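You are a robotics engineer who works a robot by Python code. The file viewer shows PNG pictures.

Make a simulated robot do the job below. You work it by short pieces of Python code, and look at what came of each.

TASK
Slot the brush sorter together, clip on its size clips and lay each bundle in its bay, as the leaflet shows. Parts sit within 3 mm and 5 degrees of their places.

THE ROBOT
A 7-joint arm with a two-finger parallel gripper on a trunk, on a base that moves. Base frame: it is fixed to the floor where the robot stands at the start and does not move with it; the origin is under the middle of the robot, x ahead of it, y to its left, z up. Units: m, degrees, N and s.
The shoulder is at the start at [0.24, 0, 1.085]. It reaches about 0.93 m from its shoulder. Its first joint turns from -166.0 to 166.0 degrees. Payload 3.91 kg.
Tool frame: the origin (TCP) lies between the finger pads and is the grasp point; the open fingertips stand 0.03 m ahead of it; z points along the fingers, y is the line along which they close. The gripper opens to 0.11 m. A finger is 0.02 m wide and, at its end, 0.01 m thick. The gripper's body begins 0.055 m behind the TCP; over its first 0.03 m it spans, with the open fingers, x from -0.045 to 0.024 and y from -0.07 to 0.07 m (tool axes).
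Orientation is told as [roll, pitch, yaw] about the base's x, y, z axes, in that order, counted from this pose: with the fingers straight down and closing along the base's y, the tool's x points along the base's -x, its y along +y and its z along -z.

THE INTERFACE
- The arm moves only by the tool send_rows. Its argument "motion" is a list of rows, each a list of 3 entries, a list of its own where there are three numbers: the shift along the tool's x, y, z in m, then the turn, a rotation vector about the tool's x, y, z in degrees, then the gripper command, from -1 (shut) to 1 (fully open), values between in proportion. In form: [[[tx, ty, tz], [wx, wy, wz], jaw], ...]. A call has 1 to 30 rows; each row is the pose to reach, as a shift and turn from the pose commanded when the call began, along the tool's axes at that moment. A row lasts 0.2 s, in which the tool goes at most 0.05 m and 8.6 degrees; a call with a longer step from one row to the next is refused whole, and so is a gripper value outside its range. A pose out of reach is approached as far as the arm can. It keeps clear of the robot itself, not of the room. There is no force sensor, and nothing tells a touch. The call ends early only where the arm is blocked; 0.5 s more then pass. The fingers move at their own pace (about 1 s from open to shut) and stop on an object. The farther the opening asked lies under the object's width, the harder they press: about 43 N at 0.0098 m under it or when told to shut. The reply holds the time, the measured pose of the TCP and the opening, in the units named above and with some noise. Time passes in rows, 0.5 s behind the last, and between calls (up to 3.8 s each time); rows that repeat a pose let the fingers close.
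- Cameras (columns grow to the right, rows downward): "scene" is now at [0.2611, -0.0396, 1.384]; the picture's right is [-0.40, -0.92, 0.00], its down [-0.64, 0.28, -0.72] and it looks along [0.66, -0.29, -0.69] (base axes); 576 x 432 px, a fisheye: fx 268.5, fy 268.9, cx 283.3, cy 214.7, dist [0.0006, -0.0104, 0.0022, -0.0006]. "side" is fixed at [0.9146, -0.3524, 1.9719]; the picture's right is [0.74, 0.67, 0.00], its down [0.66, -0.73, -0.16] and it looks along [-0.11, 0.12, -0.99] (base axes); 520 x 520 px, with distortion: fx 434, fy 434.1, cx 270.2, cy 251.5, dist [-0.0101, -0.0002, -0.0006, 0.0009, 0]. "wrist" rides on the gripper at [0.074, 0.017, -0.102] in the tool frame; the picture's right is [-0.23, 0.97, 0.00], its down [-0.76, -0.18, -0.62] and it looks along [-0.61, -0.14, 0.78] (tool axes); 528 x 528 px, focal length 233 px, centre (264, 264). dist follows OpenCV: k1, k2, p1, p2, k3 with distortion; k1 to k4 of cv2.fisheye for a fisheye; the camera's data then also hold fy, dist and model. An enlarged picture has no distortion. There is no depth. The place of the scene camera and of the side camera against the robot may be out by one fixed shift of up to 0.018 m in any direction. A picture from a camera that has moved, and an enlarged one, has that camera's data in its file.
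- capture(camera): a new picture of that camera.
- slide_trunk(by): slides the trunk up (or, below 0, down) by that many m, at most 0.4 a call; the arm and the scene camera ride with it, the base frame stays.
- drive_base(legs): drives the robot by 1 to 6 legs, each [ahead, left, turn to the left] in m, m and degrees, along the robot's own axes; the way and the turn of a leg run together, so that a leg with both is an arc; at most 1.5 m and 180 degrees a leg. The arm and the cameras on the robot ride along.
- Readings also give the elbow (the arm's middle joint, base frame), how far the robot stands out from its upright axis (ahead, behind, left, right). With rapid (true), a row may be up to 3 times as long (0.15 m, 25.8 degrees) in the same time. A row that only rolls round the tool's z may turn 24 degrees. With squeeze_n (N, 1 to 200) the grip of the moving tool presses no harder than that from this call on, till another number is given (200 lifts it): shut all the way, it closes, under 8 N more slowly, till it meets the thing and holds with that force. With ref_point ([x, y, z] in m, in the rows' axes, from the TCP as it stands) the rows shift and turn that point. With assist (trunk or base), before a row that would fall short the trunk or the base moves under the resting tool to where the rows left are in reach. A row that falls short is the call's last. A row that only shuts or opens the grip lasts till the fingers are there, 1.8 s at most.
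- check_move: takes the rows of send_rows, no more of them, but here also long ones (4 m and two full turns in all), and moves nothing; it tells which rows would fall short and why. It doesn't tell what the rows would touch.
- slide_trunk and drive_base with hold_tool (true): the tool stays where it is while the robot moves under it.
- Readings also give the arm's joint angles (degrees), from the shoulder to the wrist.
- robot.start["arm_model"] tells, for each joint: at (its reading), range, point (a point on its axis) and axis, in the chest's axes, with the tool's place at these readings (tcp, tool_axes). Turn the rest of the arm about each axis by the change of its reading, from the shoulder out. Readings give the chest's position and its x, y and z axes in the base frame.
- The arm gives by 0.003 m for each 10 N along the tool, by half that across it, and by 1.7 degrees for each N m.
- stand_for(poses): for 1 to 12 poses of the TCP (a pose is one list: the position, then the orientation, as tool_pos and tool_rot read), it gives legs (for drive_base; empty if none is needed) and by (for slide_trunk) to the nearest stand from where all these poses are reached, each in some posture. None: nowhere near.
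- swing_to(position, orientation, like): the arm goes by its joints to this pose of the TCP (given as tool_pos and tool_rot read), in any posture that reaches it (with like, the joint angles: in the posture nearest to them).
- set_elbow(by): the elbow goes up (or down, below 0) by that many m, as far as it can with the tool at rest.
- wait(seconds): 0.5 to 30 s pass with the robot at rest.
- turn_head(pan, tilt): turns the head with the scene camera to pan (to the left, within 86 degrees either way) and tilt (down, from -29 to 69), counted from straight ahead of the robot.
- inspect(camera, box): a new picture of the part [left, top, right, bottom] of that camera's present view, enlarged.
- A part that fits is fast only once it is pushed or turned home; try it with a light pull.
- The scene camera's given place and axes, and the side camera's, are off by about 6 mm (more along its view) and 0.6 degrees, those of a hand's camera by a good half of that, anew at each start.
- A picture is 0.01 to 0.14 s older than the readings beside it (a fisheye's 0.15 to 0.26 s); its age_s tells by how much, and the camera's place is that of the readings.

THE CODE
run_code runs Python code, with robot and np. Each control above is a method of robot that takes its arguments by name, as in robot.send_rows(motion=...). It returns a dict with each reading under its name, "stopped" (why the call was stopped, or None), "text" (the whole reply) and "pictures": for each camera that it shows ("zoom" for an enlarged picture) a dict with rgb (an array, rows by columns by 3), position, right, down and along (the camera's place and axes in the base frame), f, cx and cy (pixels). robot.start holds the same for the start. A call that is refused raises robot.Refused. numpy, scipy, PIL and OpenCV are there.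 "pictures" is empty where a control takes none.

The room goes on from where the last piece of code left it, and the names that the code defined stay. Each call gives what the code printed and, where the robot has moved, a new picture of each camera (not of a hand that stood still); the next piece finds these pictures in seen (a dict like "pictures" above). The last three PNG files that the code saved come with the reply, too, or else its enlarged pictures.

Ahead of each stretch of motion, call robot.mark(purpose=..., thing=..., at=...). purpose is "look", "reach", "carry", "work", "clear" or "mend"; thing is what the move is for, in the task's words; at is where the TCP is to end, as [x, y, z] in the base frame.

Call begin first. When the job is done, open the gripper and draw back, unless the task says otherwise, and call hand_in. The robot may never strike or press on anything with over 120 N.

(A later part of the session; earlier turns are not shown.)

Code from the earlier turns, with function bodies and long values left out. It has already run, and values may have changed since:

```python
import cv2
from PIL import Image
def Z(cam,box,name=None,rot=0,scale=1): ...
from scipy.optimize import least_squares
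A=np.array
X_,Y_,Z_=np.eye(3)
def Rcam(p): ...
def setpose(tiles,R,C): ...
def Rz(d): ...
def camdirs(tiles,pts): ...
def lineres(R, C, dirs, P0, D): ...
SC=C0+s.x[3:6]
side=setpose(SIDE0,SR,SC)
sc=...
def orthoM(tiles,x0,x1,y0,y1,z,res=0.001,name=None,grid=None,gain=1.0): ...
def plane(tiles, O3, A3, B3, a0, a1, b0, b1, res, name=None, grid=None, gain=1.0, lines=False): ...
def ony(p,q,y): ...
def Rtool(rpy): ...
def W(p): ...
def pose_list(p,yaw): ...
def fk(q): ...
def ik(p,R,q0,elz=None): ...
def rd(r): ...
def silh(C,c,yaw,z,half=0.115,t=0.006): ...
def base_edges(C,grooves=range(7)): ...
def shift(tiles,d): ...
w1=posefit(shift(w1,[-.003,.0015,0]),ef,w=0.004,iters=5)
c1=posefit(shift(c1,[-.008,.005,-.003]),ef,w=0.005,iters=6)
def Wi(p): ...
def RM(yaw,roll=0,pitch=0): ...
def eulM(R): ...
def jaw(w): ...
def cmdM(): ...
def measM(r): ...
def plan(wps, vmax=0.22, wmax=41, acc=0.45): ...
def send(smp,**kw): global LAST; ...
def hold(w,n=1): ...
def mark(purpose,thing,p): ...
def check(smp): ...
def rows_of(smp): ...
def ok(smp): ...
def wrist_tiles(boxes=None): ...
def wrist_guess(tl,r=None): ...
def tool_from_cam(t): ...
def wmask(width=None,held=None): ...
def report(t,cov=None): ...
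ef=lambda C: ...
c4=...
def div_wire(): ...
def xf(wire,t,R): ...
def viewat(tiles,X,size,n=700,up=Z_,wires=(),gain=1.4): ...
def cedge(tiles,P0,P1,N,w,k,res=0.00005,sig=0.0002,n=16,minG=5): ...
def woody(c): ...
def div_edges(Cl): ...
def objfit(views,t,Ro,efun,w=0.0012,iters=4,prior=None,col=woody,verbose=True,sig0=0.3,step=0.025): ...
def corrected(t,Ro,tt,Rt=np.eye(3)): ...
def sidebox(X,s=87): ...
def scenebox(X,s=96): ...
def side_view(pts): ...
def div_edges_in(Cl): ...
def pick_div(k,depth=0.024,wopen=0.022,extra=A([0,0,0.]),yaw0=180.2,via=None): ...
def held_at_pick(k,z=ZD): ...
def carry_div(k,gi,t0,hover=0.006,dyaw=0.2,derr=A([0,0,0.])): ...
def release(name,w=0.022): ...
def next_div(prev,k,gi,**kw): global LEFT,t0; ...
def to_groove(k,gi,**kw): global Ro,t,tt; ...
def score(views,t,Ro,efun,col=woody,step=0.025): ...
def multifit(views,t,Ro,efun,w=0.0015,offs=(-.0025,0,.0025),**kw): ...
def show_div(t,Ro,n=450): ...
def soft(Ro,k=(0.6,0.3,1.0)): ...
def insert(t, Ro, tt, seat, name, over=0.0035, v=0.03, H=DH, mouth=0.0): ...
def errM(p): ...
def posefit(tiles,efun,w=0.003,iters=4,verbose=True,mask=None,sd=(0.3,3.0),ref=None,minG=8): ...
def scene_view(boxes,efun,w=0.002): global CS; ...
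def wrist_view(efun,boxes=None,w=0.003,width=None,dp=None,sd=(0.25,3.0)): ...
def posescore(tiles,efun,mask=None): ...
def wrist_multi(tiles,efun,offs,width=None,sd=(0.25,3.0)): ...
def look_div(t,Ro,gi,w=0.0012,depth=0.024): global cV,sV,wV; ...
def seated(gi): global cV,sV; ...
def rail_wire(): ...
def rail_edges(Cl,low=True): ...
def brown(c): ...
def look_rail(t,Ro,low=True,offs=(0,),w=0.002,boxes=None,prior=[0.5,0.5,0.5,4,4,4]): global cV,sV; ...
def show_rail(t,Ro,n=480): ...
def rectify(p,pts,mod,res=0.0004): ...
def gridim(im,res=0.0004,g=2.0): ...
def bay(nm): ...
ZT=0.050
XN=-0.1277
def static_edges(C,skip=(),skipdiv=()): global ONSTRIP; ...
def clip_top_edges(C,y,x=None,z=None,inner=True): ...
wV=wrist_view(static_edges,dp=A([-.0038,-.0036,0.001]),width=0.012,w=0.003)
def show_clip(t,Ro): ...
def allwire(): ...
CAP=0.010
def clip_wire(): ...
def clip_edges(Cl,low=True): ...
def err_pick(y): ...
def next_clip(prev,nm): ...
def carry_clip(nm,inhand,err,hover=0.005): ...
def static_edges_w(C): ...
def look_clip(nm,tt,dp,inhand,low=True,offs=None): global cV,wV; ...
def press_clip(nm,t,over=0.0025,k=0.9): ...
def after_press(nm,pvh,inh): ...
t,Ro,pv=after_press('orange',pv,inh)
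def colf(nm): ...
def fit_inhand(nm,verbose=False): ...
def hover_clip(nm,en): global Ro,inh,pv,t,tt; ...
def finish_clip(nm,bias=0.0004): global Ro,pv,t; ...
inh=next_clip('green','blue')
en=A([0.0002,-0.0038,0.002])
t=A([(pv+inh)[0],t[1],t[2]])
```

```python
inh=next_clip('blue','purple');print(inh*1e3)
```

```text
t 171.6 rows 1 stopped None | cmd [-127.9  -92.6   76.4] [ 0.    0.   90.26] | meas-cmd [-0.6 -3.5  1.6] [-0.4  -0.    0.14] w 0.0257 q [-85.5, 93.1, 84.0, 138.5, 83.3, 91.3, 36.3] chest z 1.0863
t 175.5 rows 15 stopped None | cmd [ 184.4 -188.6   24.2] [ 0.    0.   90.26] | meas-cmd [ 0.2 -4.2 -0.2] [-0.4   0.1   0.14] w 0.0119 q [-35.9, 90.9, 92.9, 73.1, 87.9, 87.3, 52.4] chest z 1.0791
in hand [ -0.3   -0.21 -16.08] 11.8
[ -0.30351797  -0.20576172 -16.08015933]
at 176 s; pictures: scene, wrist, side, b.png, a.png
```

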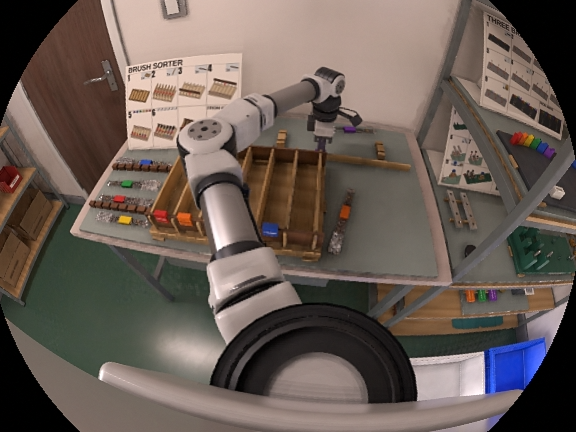

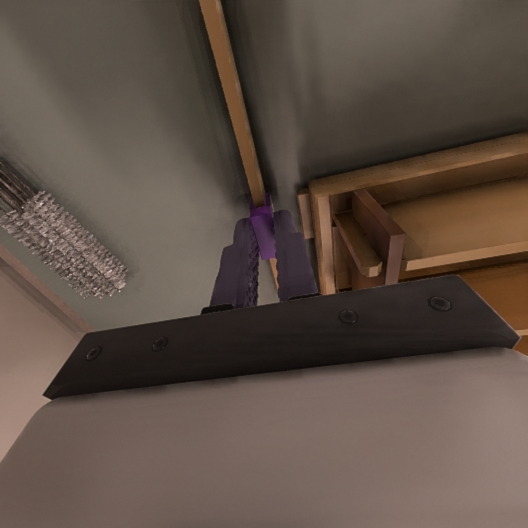

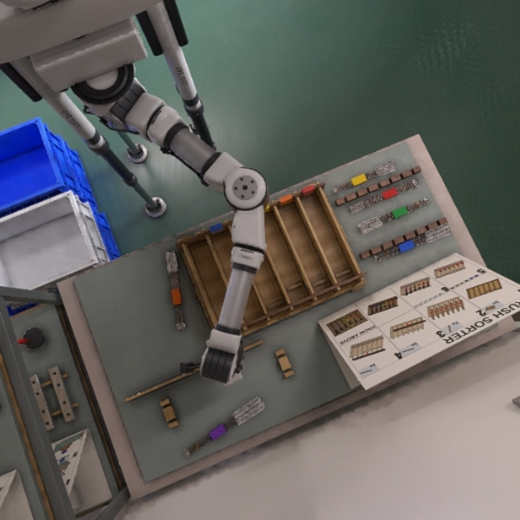

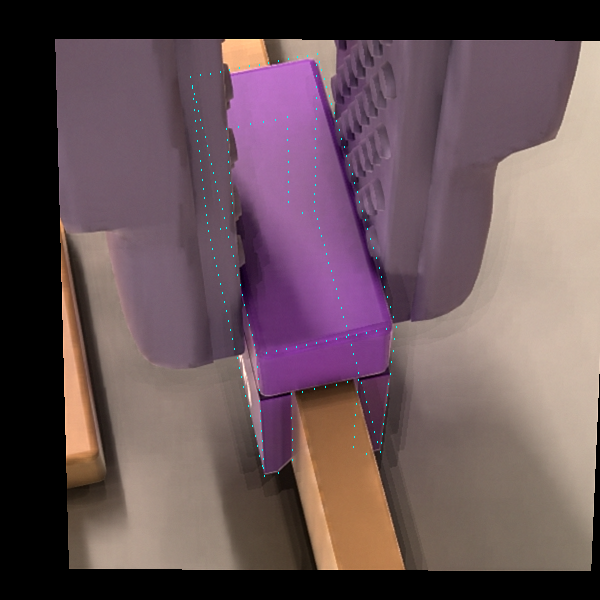

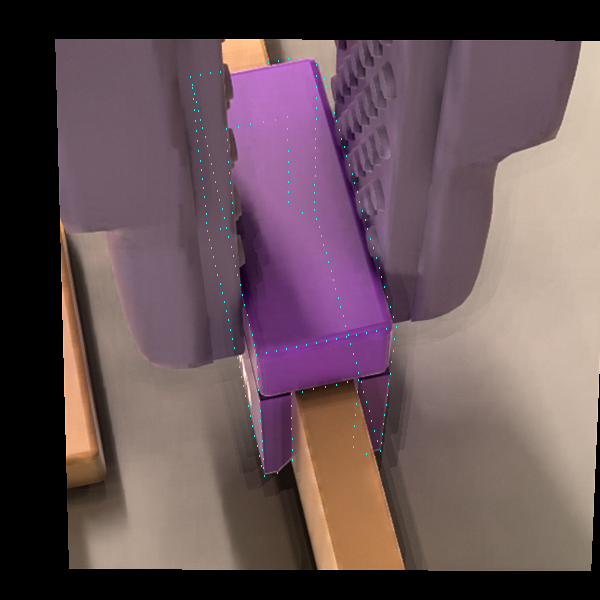

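```python
en=A([0.0002,-0.0038,0.002]);hover_clip('purple',en)
```

```text
t 178.5 rows 13 stopped None | cmd [-127.6 -154.7   99.1] [ 0.    0.   90.26] | meas-cmd [-0.7 -3.7  2.6] [-0.2   0.3   0.04] w 0.0119 q [-75.3, 96.5, 79.3, 139.2, 77.2, 91.8, 24.8] chest z 1.0786
in hand [ -0.23  -0.16 -16.27] 11.9
n 31 med 0.021 out 0 sd [0.238 0.065 0.035] [0.25 0.53 0.68] C [-0.1426 -0.2302  0.2038]
score 29.6
vis tool [-122.28 -158.57  103.06] [4.000e-02 3.400e-01 9.031e+01] | vis-cmd [ 5.31 -3.83  3.98] [0.04 0.34 0.05] | vis-meas [ 6.04 -0.16  1.36] [0.24 0.04 0.01]
n 72 med 0.041 out 2 sd [0.035 0.038 0.022] [0.34 0.29 0.36] C [-0.4226 -0.1595  0.5155]
obj t [-122.66 -158.65   86.68] rot [0.03 0.01 0.05] sd [0.13 0.22 0.37] [0.38 0.32 0.18] {0: (6, 0.01), 1: (1, 0.03)}
in hand [ -0.37  -0.08 -16.38] | off place [ 5.04  0.1  26.68]
wrist only [5.180e+00 1.000e-02 2.679e+01]
at 179 s; pictures: scene, wrist, side, b.png, a.png
```

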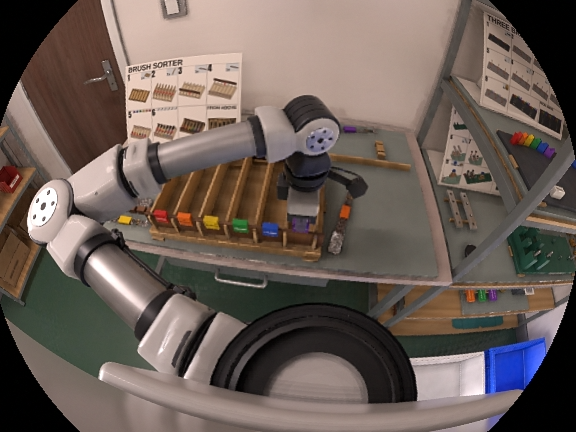

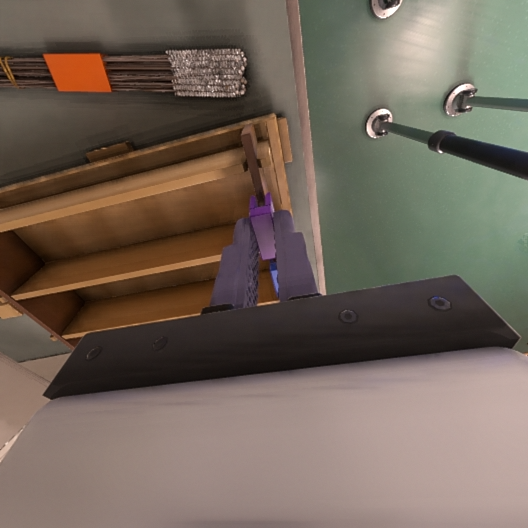

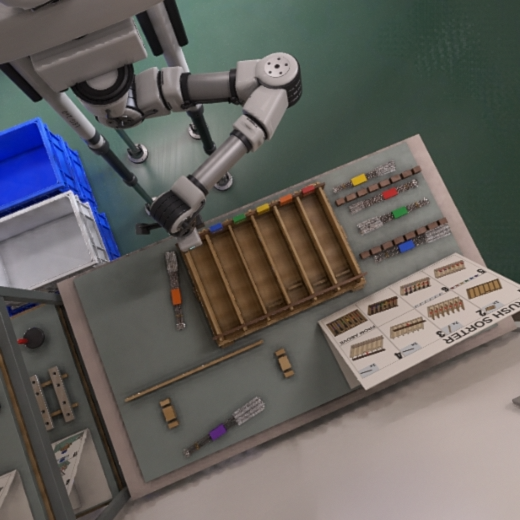

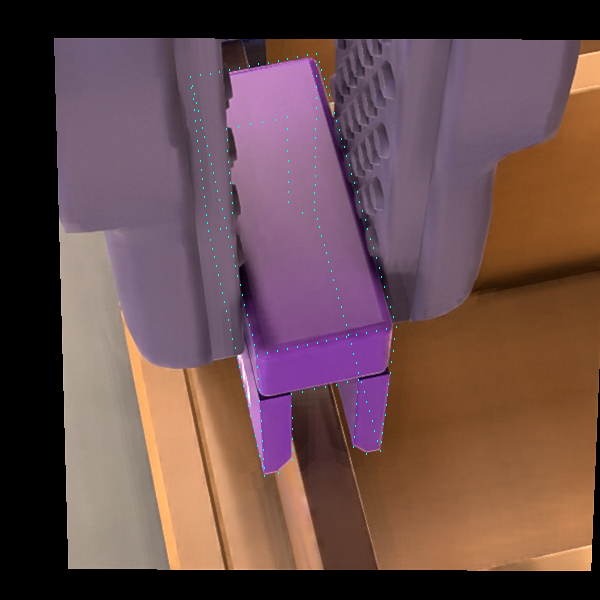

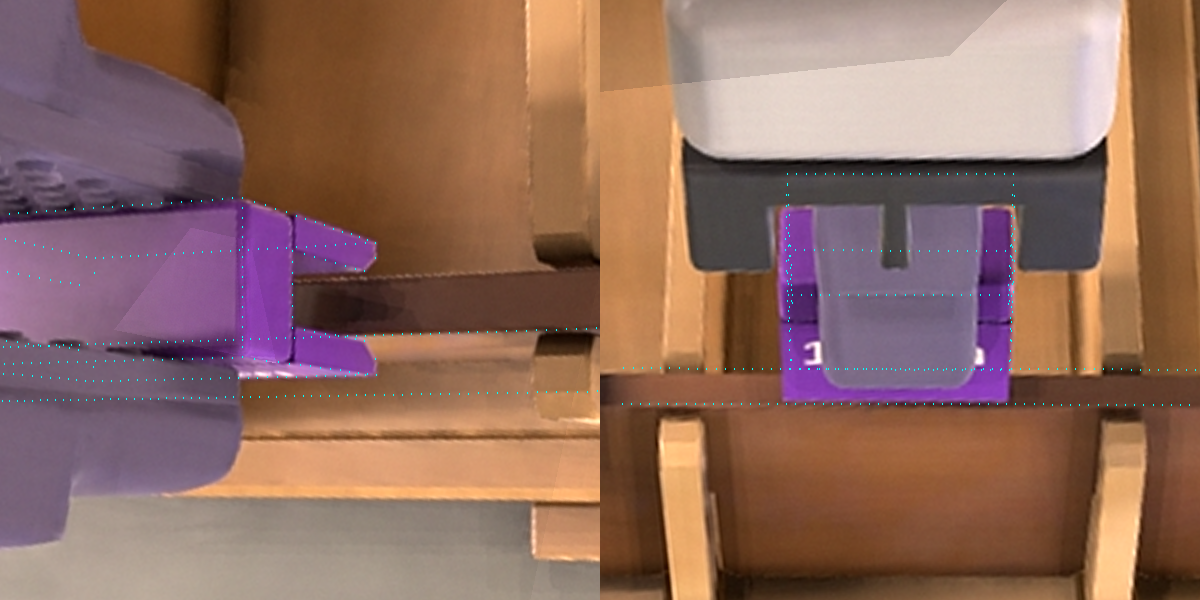

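```python
w0=shift(wV,[-0.0056,0,0])
wV=posefit(w0,static_edges_w,w=0.001,iters=2,mask=wmask(0.012),sd=(0.25,1.5),verbose=True);pv,Rv=report(wV)
print('wrist only',((pv+inh-A([XN,bay('purple'),ZT+CAP]))*1e3).round(2))
t=pv+inh;Ro=np.eye(3);show_clip(t,Ro)
```

```text
n 39 med 0.025 out 0 sd [0.215 0.056 0.031] [0.17 0.49 0.61] C [-0.1426 -0.2298  0.2045]
vis tool [-127.96 -158.56  103.18] [-4.000e-02  3.500e-01  9.032e+01] | vis-cmd [-0.36 -3.81  4.1 ] [-0.04  0.35  0.06] | vis-meas [ 0.37 -0.14  1.48] [0.16 0.05 0.02]
wrist only [-0.49  0.03 26.92]
at 179 s; pictures: a.png
```

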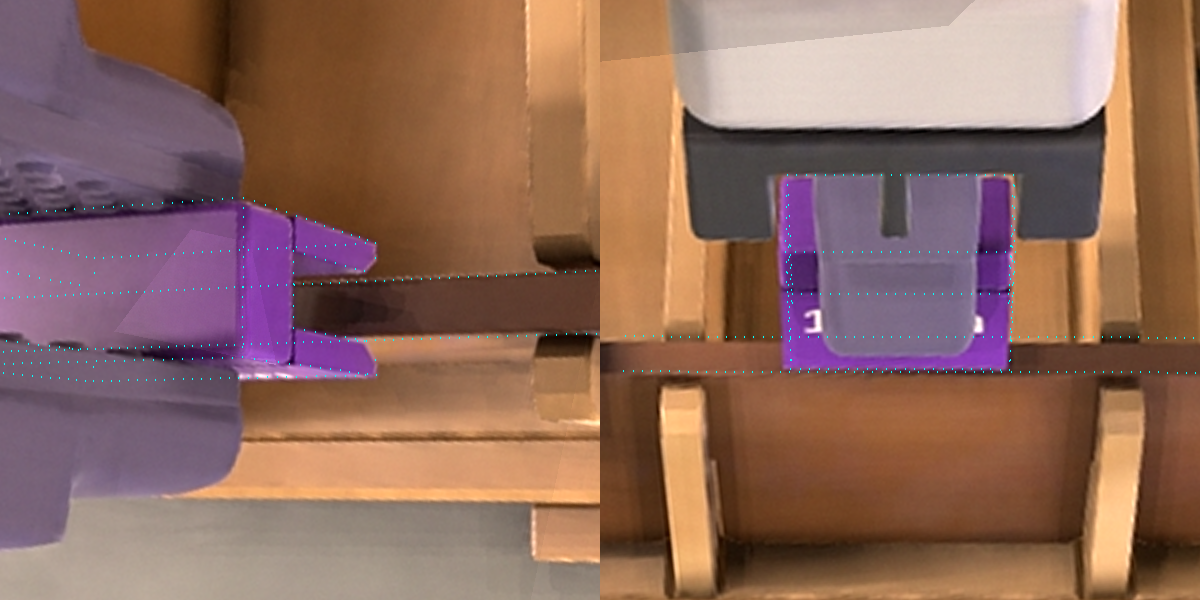

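```python
wO1=setpose([Z('wrist',b) for b in [[0,0,140,140],[110,0,260,150]]],Rcam(wV[0]),wV[0]['position'])
finish_clip('purple',bias=0.0)
```

```text
t 180.3 rows 7 stopped None | cmd [-127.3 -154.8   70.2] [ 0.    0.   90.26] | meas-cmd [ 0.5 -3.1  4.9] [-0.3   0.1   0.04] w 0.0119 q [-75.3, 94.9, 83.8, 139.8, 81.8, 90.0, 24.7] chest z 1.0789
n 25 med 0.018 out 1 sd [0.241 0.13  0.081] [0.53 0.44 0.68] C [-0.1422 -0.2291  0.1781]
score 20.7
vis tool [-127.38 -157.55   77.1 ] [7.000e-02 1.900e-01 9.033e+01] | vis-cmd [-0.04 -2.78  6.93] [0.07 0.19 0.07] | vis-meas [-0.59  0.37  2.  ] [0.37 0.1  0.03]
n 56 med 0.044 out 2 sd [0.031 0.028 0.022] [0.29 0.27 0.27] C [-0.4227 -0.1595  0.5156]
obj t [-127.73 -157.4    60.29] rot [-0.16  0.18  0.11] sd [0.18 0.18 0.33] [0.42 0.44 0.19] {0: (5, 0.05), 1: (3, 0.04)}
in hand [ -0.36   0.15 -16.81] | off place [-0.03  1.35  0.29]
wrist only [0.09 1.04 0.83]
at 180 s; pictures: scene, wrist, side, a.png
```

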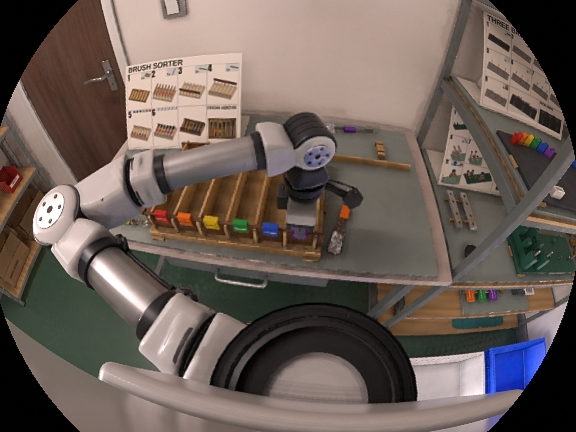

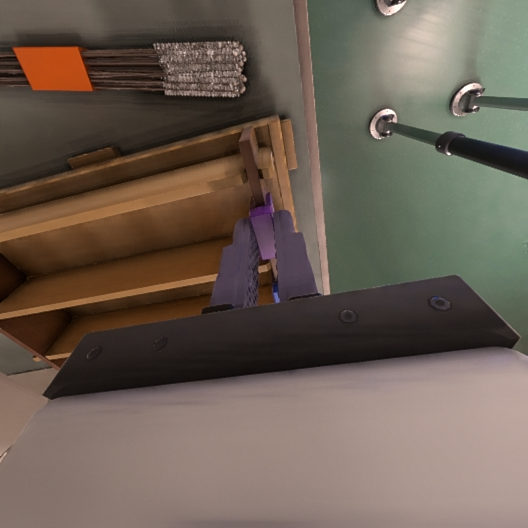

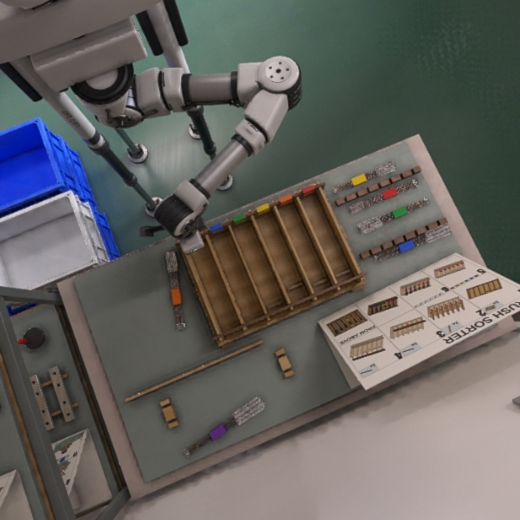

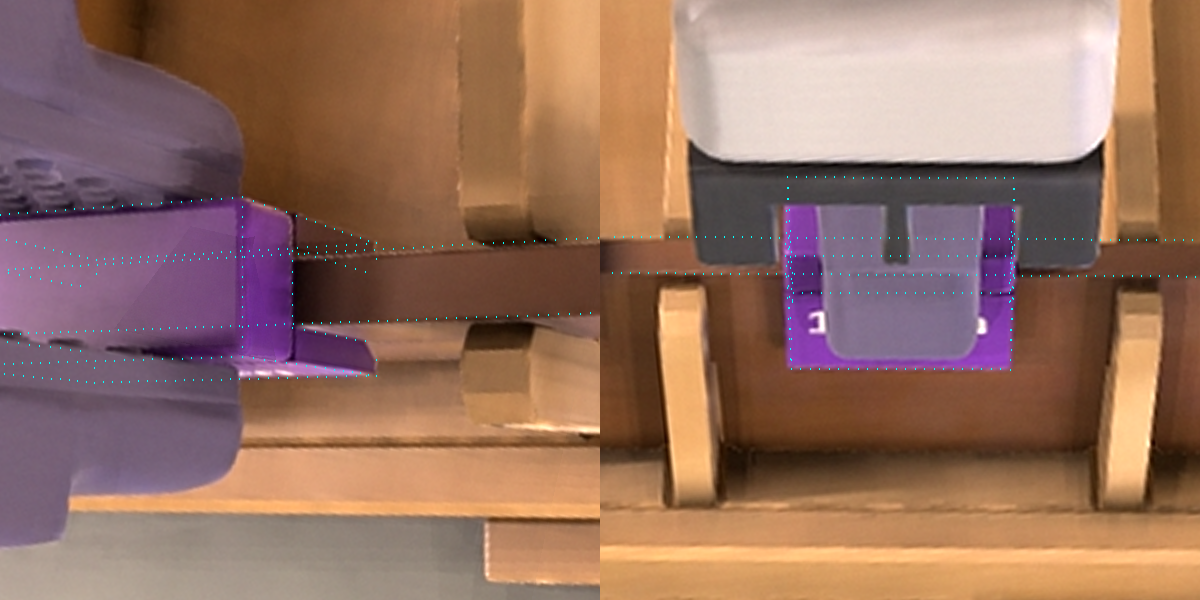

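```python
wO2=setpose([Z('wrist',b) for b in [[0,0,140,140],[110,0,260,150]]],Rcam(wV[0]),wV[0]['position'])
zb=-0.012
pts=[[x,y,zb] for x in(-0.1,0.0,0.1) for y in (0.27,0.36,0.45)]+[[x,-0.26,zb] for x in(-0.1,-0.012,0.07)]+[[0.34,y,zb] for y in(-0.38,-0.29,-0.2)]
sB=side_view(pts)
im=orthoM(sB,-0.16,0.14,0.19,0.51,-0.005,res=0.0003,name='a.png',grid=0.02,gain=1.4)
i1=orthoM(sB,-0.15,0.11,-0.32,-0.2,-0.005,res=0.0003,grid=0.02,gain=1.4)
i2=orthoM(sB,0.27,0.40,-0.42,-0.14,-0.005,res=0.0003,grid=0.02,gain=1.4)
Image.fromarray(i1).save('b.png');Image.fromarray(i2).save('c.png')
print(SC)
```

```text
[ 0.144472   -0.06116466  1.13233933]
at 180 s; pictures: a.png, b.png, c.png
```

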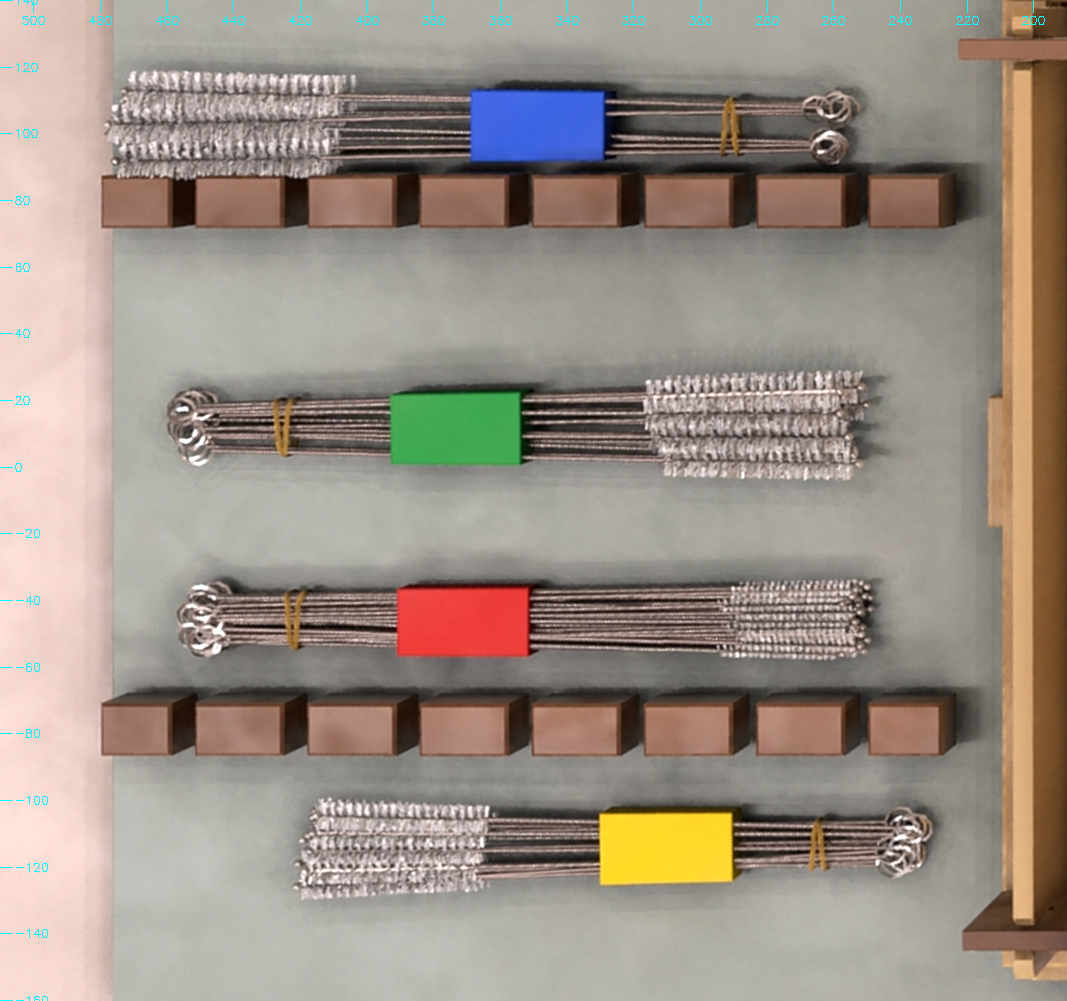

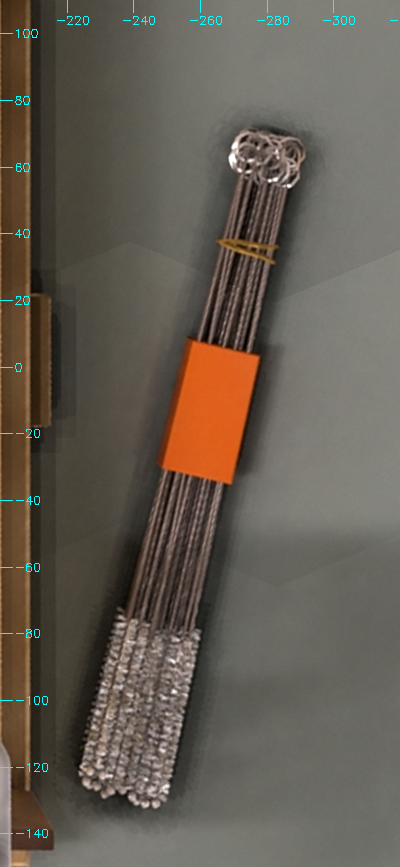

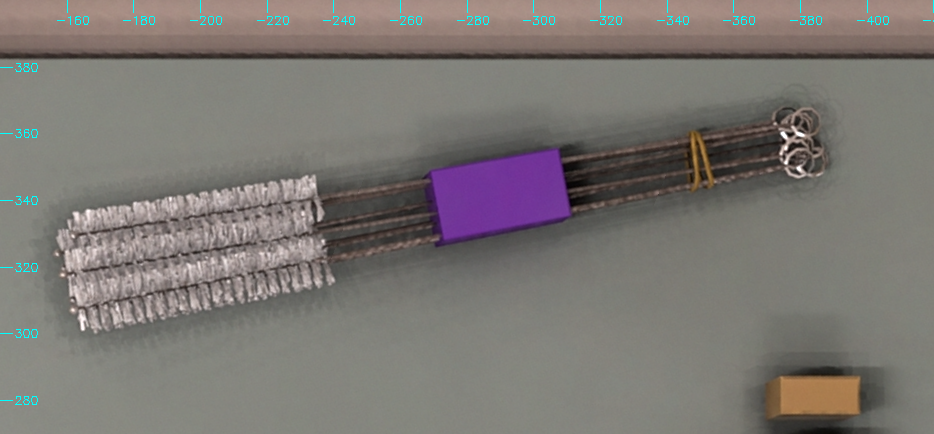

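```python
a=Z('side',[318,265,418,365]);b=Z('side',[400,240,520,360])
Image.fromarray(np.rot90(a['rgb'],2)).save('a.png');Image.fromarray(np.rot90(b['rgb'],2)).save('b.png')
```

```text
at 180 s; pictures: a.png, b.png
```

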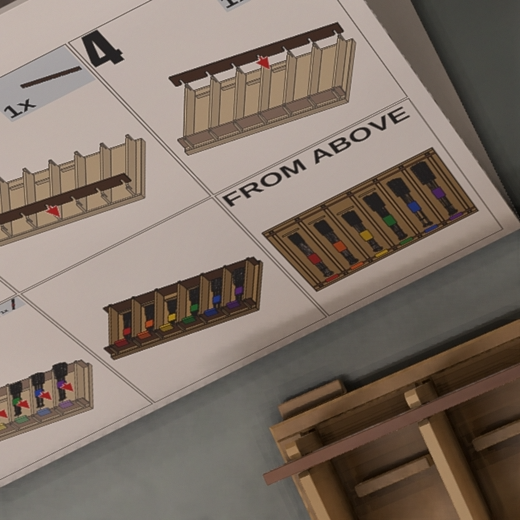

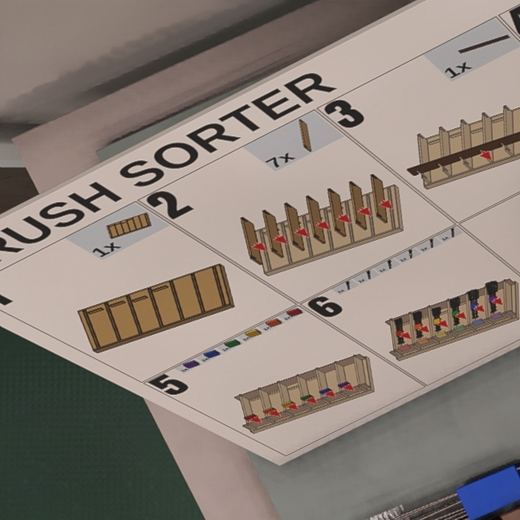

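```python
def box_wire(L,Wd,H):
    c=[A([sx*L/2,sy*Wd/2,sz*H/2]) for sx in(-1,1) for sy in(-1,1) for sz in(-1,1)]
    return [(c[i],c[j]) for i in range(8) for j in range(i+1,8) if bin(i^j).count('1')==1]
B0={'orange':(-0.0145,-0.2645,171.0),'purple':(0.341,-0.2905,100.0),'blue':(0.1025,0.349,90.),'green':(0.0115,0.3737,-90.),'red':(-0.0465,0.371,-90.),'yellow':(-0.1145,0.310,91.)}
cB=scene_view([scenebox([-0.01,-0.26,-0.01]),scenebox([0.34,-0.29,-0.01]),scenebox([-0.1,0.34,-0.01]),scenebox([0,.12,.05],120),scenebox([0,-.1,.05],120),scenebox([-0.12,0,.05],120)],static_edges)
x,y,a=B0['orange'];t0=A([x,y,-0.015]);wi=xf(box_wire(.04,.021,.021),t0,Rz(a))
Image.fromarray(np.hstack([viewat(v,t0,.07,500,wires=wi) for v in (sB,wO1,cB)])).save('a.png')
```

```text
n 55 med 0.044 out 3 sd [0.033 0.029 0.024] [0.3  0.28 0.28] C [-0.4228 -0.1594  0.5157]
at 180 s; pictures: a.png
```

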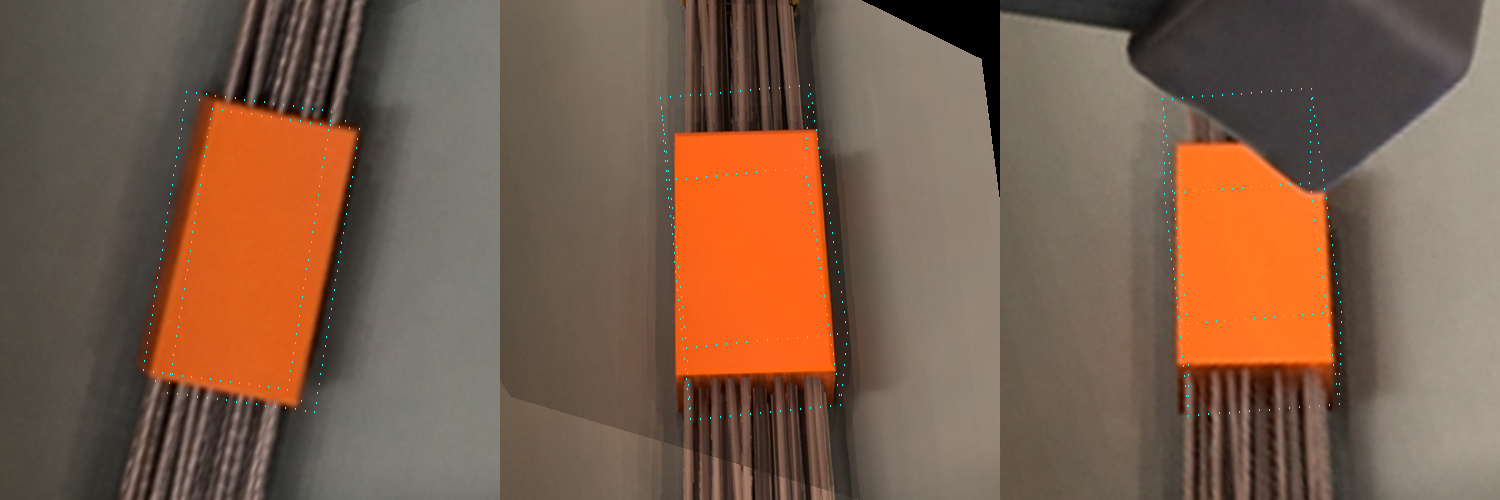

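```python
from scipy import ndimage as ndi
def colmask(im,nm):
    im=im.astype(float)+1;r_,g_,b_=im[...,0],im[...,1],im[...,2]
    return {'red':(r_>2.0*g_)&(r_>1.8*b_),'orange':(r_>1.7*g_)&(r_>2.5*b_),'yellow':(g_>1.9*b_)&(r_>2.3*b_)&(g_>0.6*r_),'green':(g_>1.25*r_)&(g_>1.2*b_),'blue':(b_>1.5*r_)&(b_>1.4*g_),'purple':(b_>1.7*g_)&(r_>1.4*g_)}[nm]
def sil(tiles,X,nm,size=0.08,n=800):
    X=A(X,float);C=tiles[0]['position'];d=X-C;d/=np.linalg.norm(d);upv=Z_ if abs(d@Z_)<0.9 else X_
    r_=np.cross(d,upv);r_/=np.linalg.norm(r_);dn=np.cross(d,r_);res=size/n
    im=plane(tiles,X,r_,dn,-size/2,size/2-1e-9,-size/2,size/2-1e-9,res,gain=1.0)[:n,:n].copy()
    m=ndi.binary_opening(colmask(im,nm),iterations=2);lb,k=ndi.label(m)
    if k==0: return None
    m=lb==(1+np.argmax(np.bincount(lb.ravel())[1:]))
    pts=np.argwhere(m)[:,::-1].astype(np.float32);h=cv2.convexHull(pts)[:,0,:]*res-size/2
    dist=np.linalg.norm(X-C)
    def pr(P): q=A(P)-C;k=dist/(q@d);return np.stack([(q@r_)*k,(q@dn)*k],-1)
    return dict(h=h,pr=pr,im=im,m=m)
SG=A([[sx,sy,sz] for sx in(-1,1) for sy in(-1,1) for sz in(-1,0)],float)*[.5,.5,1]
def corners(x): return A([x[0],x[1],x[2]])+(SG*x[4:7])@Rz(x[3]).T   # x,y,ztop,yaw,L,W,H
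def silfit(sils,x0,sd,verbose=True):
    x0=A(x0,float);sd=A(sd,float)
    def f(u):
        x=x0+u*[1e-3,1e-3,1e-3,1,1e-3,1e-3,1e-3];c=corners(x);r=[]
        for s in sils:
            q=s['pr'](c);e1=q[5]-q[1];e2=q[3]-q[1]
            a1=np.arctan2(e1[1],e1[0]);a2=np.arctan2(e2[1],e2[0])
            for a0 in (a1,a2):
                for da in (-0.12,0.12):
                    for sg in(np.pi/2,-np.pi/2):
                        if 'use' in s and not s['use'](a0 is a1,sg): continue
                        n_=A([np.cos(a0+da+sg),np.sin(a0+da+sg)]);r.append(((s['h']@n_).max()-(q@n_).max())*1e3-s.get('b',0))
        return np.r_[r,u/sd*0.15]
    s=least_squares(f,np.zeros(7),loss='soft_l1',f_scale=0.2);x=x0+s.x*[1e-3,1e-3,1e-3,1,1e-3,1e-3,1e-3]
    if verbose: print((x*[1e3,1e3,1e3,1,1e3,1e3,1e3]).round(2),'rms',np.sqrt(np.mean(s.fun[:-7]**2)).round(2))
    return x
def bwires(x): c=corners(x);return [(c[i],c[j]) for i in range(8) for j in range(i+1,8) if bin(i^j).count('1')==1]
ss=[sil(v,t0,'orange') for v in(sB,wO1,wO2)]
xo=silfit(ss,[x,y,-0.012,a,.04,.021,.012],[10,10,10,10,10,10,10])
Image.fromarray(np.hstack([viewat(v,t0,.06,400,wires=bwires(xo)) for v in (sB,wO1,wO2,cB)])).save('a.png')
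for nm in('purple','yellow','red','green','blue'):
    x,y,a=B0[nm]
    for vn,v in(('c1',c1),('c4',c4),('sc',sc),('cB',cB),('w1',w1)):
        try:
            s=sil(v,[x,y,-.015],nm)
            print(nm,vn,None if s is None else (int(s['m'].sum()),v[0]['position'].round(3)))
        except Exception as e: print(nm,vn,'err',e)
```

```text
[ -15.14 -264.55  -14.83  167.04   41.17   20.98   12.85] rms 0.58
purple c1 (282, array([-0.375, -0.159,  0.521]))
purple c4 None
purple sc None
purple cB (89189, array([-0.423, -0.159,  0.516]))
purple w1 None
yellow c1 None
yellow c4 (37185, array([-0.375, -0.16 ,  0.52 ]))
yellow sc (85824, array([-0.568, -0.043,  0.539]))
yellow cB (12139, array([-0.423, -0.159,  0.516]))
yellow w1 None
red c1 None
red c4 (17147, array([-0.375, -0.16 ,  0.52 ]))
red sc (72405, array([-0.568, -0.043,  0.539]))
red cB None
red w1 None
green c1 None
green c4 (75935, array([-0.375, -0.16 ,  0.52 ]))
green sc (84019, array([-0.568, -0.043,  0.539]))
green cB None
green w1 None
blue c1 None
blue c4 (21742, array([-0.375, -0.16 ,  0.52 ]))
blue sc (50792, array([-0.568, -0.043,  0.539]))
blue cB None
blue w1 None
at 180 s; pictures: a.png
```

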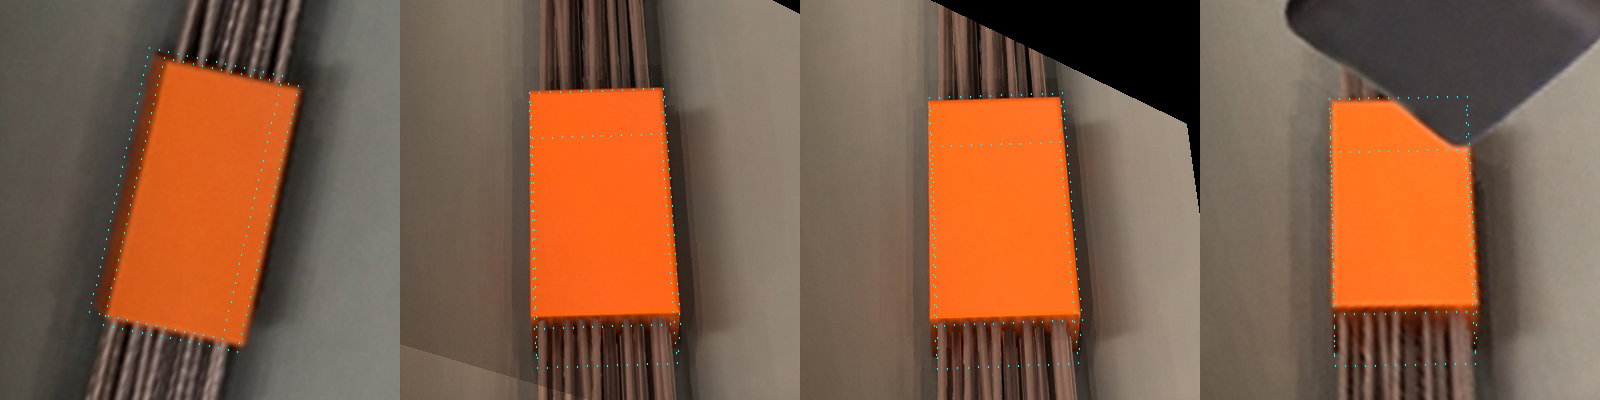

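```python
def topfit(views,x0,nm,sd=(10,10,10,10,2,2),w=0.0012,iters=3,verbose=True,skip=None):
    x=A(x0,float).copy();x0=x.copy();sc_=A([1e-3,1e-3,1e-3,1,1e-3,1e-3]);cf=colf(nm)
    def top(x): c=corners(x);return [c[1],c[5],c[7],c[3]]
    for it in range(iters):
        ob=[];tp=top(x)
        for vi,tl in enumerate(views):
            C=tl[0]['position']
            for k in range(4):
                if skip and (vi,k) in skip: continue
                a,b=tp[k],tp[(k+1)%4];P0,P1=a+(b-a)*.1,b-(b-a)*.1;D=(b-a)/np.linalg.norm(b-a);N=np.cross(D,(a+b)/2-C);N/=np.linalg.norm(N)
                e=[q for q in cedge(tl,P0,P1,N,w,3) if cf(q[3]) or cf(q[4])]
                if e: ob.append((vi,k,Rcam(tl[0]),C,camdirs(tl,[q[0] for q in e])))
        def f(u):
            y=x.copy();y[:6]+=u*sc_;tp=top(y);r=[]
            for vi,k,Rc,C,d in ob:
                a,b=tp[k],tp[(k+1)%4];r.append(lineres(Rc,C,d,a,(b-a)/np.linalg.norm(b-a))*1e3)
            r.append((y[:6]-x0[:6])/sc_/A(sd)*0.12);return np.concatenate(r)
        s=least_squares(f,np.zeros(6),loss='cauchy',f_scale=0.3 if it==0 else 0.15);x[:6]+=s.x*sc_;w=max(0.0006,w*0.7)
    if verbose: print(nm,(x*[1e3,1e3,1e3,1,1e3,1e3,1e3]).round(2),'n',len(s.fun)-6,'med',np.median(np.abs(s.fun[:-6])).round(2))
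    return x
BX={}
BX['orange']=topfit([sB,wO1,wO2,cB],[-.015,-.2645,-.0138,167.3,.040,.021,.012],'orange')
ims=[np.hstack([viewat(v,BX['orange'][:3],.06,300,wires=bwires(BX['orange'])) for v in (sB,wO1,cB)])]
for nm,vs in(('purple',[sB,cB]),('yellow',[sB,sc]),('red',[sB,sc]),('green',[sB,c4,sc]),('blue',[sB,sc])):
    x,y,a=B0[nm];ss=[sil(v,[x,y,-.015],nm) for v in vs]
    x1=silfit(ss,[x,y,-0.012,a,.04,.021,.012],[10,10,10,10,1,1,3])
    BX[nm]=topfit(vs,x1,nm,w=0.0015)
    ims.append(np.hstack([viewat(v,BX[nm][:3],.06,300,wires=bwires(BX[nm])) for v in (vs+vs)[:3]]))
Image.fromarray(np.hstack([np.vstack(ims[:3]),np.vstack(ims[3:])])).save('a.png')
```

```text
orange [ -14.87 -264.48  -14.95  166.83   39.57   21.14   12.  ] n 38 med 0.12
[ 343.89 -292.07  -14.9   100.84   40.14   20.96   11.51] rms 0.56
purple [ 343.48 -291.91  -13.76  100.61   39.34   20.83   11.51] n 21 med 0.08
[-116.84  314.35  -15.3    90.56   39.9    20.28   10.33] rms 0.32
yellow [-116.79  313.87  -16.02   90.32   40.08   21.01   10.33] n 24 med 0.08
[-48.56 375.73 -14.25 -92.8   39.98  17.81  11.47] rms 5.82
red [-48.54 375.71 -16.55 -90.    39.67  20.49  11.47] n 24 med 0.07
[ 10.29 377.11 -14.68 -89.34  39.13  21.76  10.06] rms 0.5
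green [ 10.2  377.41 -15.2  -88.94  39.23  21.5   10.06] n 25 med 0.1
[102.2  351.71 -15.49  89.14  43.    21.19   3.49] rms 0.81
blue [102.01 350.9  -13.79  89.94  42.66  21.09   3.49] n 20 med 0.09
at 180 s; pictures: a.png
```

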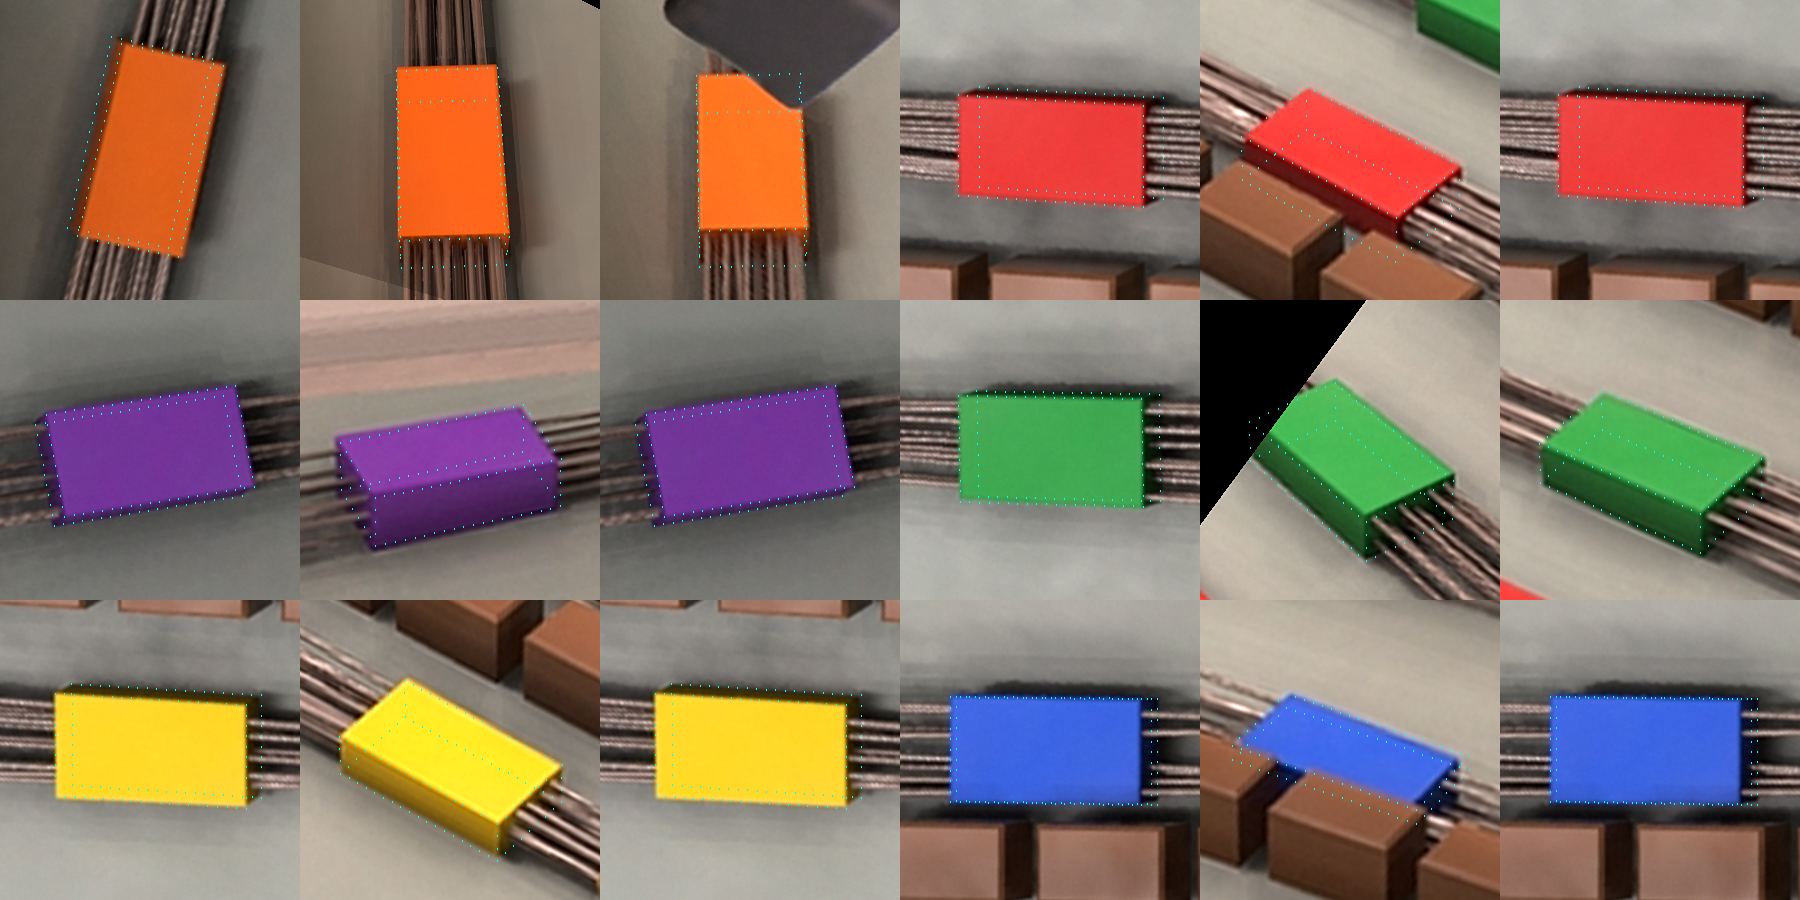

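```python
BX['blue']=topfit([sB],[.102,.352,-.0145,90,.040,.021,.011],'blue',sd=(10,10,.1,10,.3,.3),w=0.002)
im0=orthoM(side,-0.16,0.16,0.19,0.51,-0.005,res=0.0004,grid=0.02,gain=1.4)
Image.fromarray(im0).save('a.png')
X=A([0.085,0.35,-0.012])
Image.fromarray(np.hstack([viewat(v,X,.14,600) for v in (sB,sc,c4)])).save('b.png')
```

```text
blue [101.98 352.45 -14.5   89.95  40.26  21.17  11.  ] n 12 med 0.04
at 180 s; pictures: a.png, b.png
```

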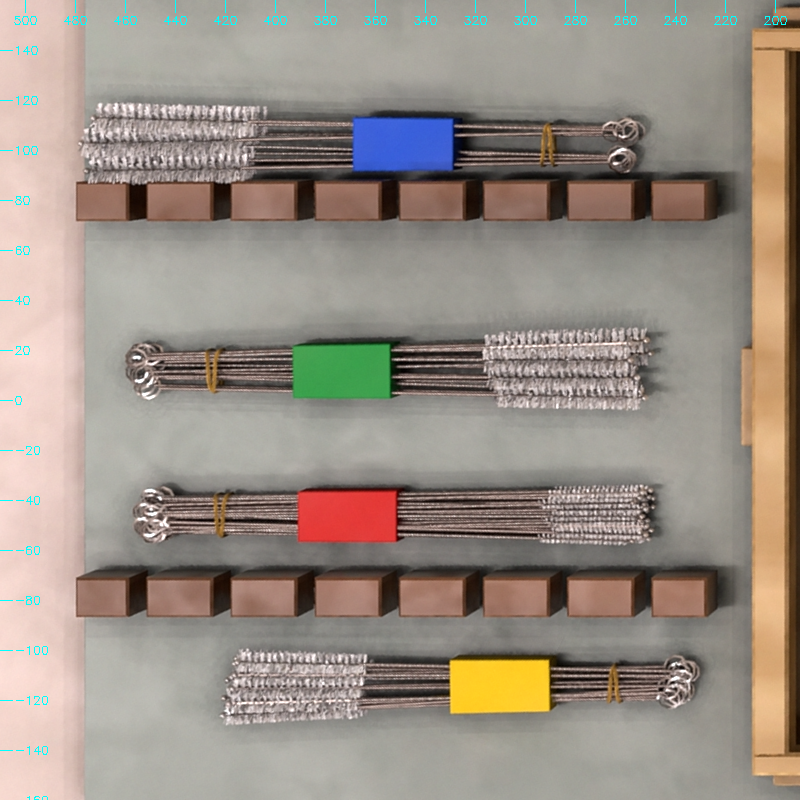

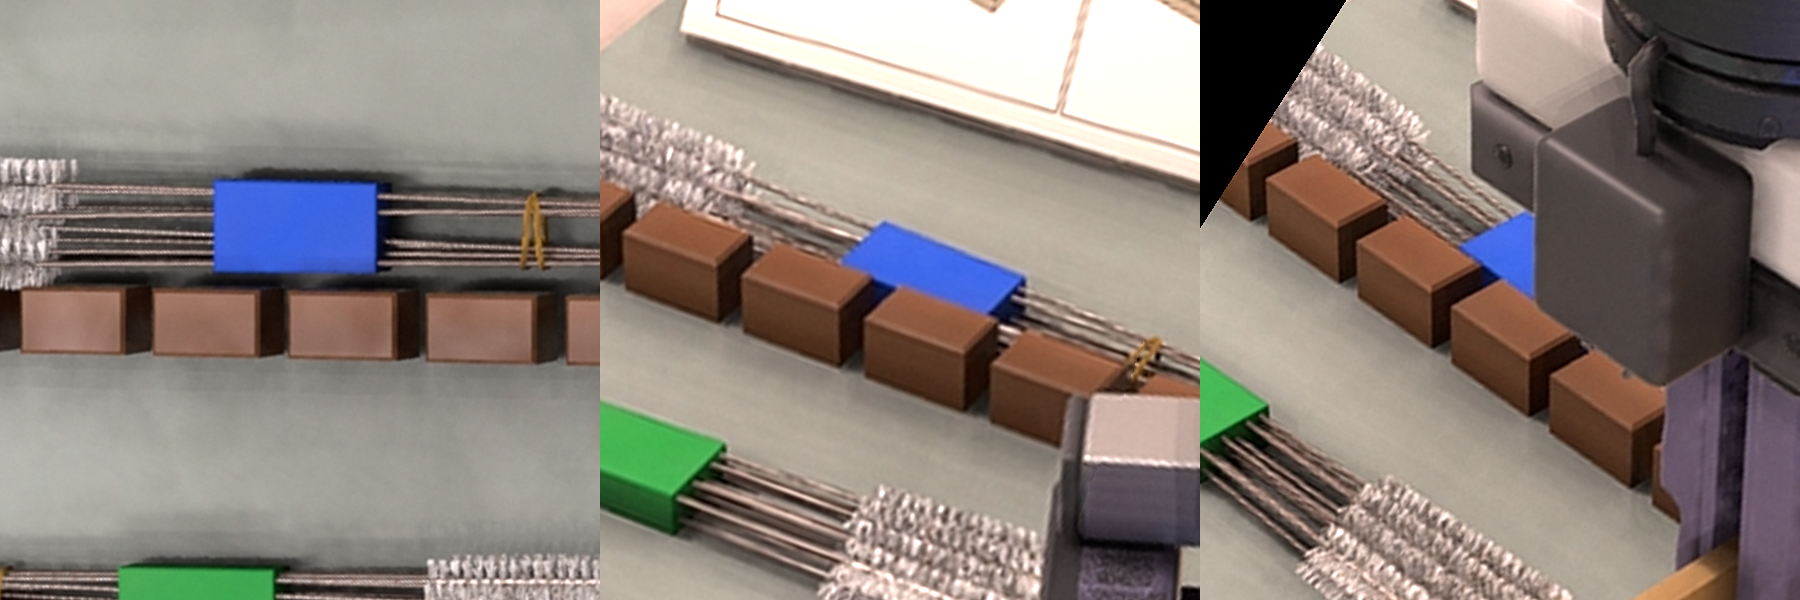

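```python
Image.fromarray(robot.start['pictures']['side']['rgb']).resize((1040,1040),Image.LANCZOS).save('a.png')
Image.fromarray(robot.start['pictures']['scene']['rgb']).resize((1152,864),Image.LANCZOS).save('b.png')
```

```text
at 180 s; pictures: a.png, b.png
```

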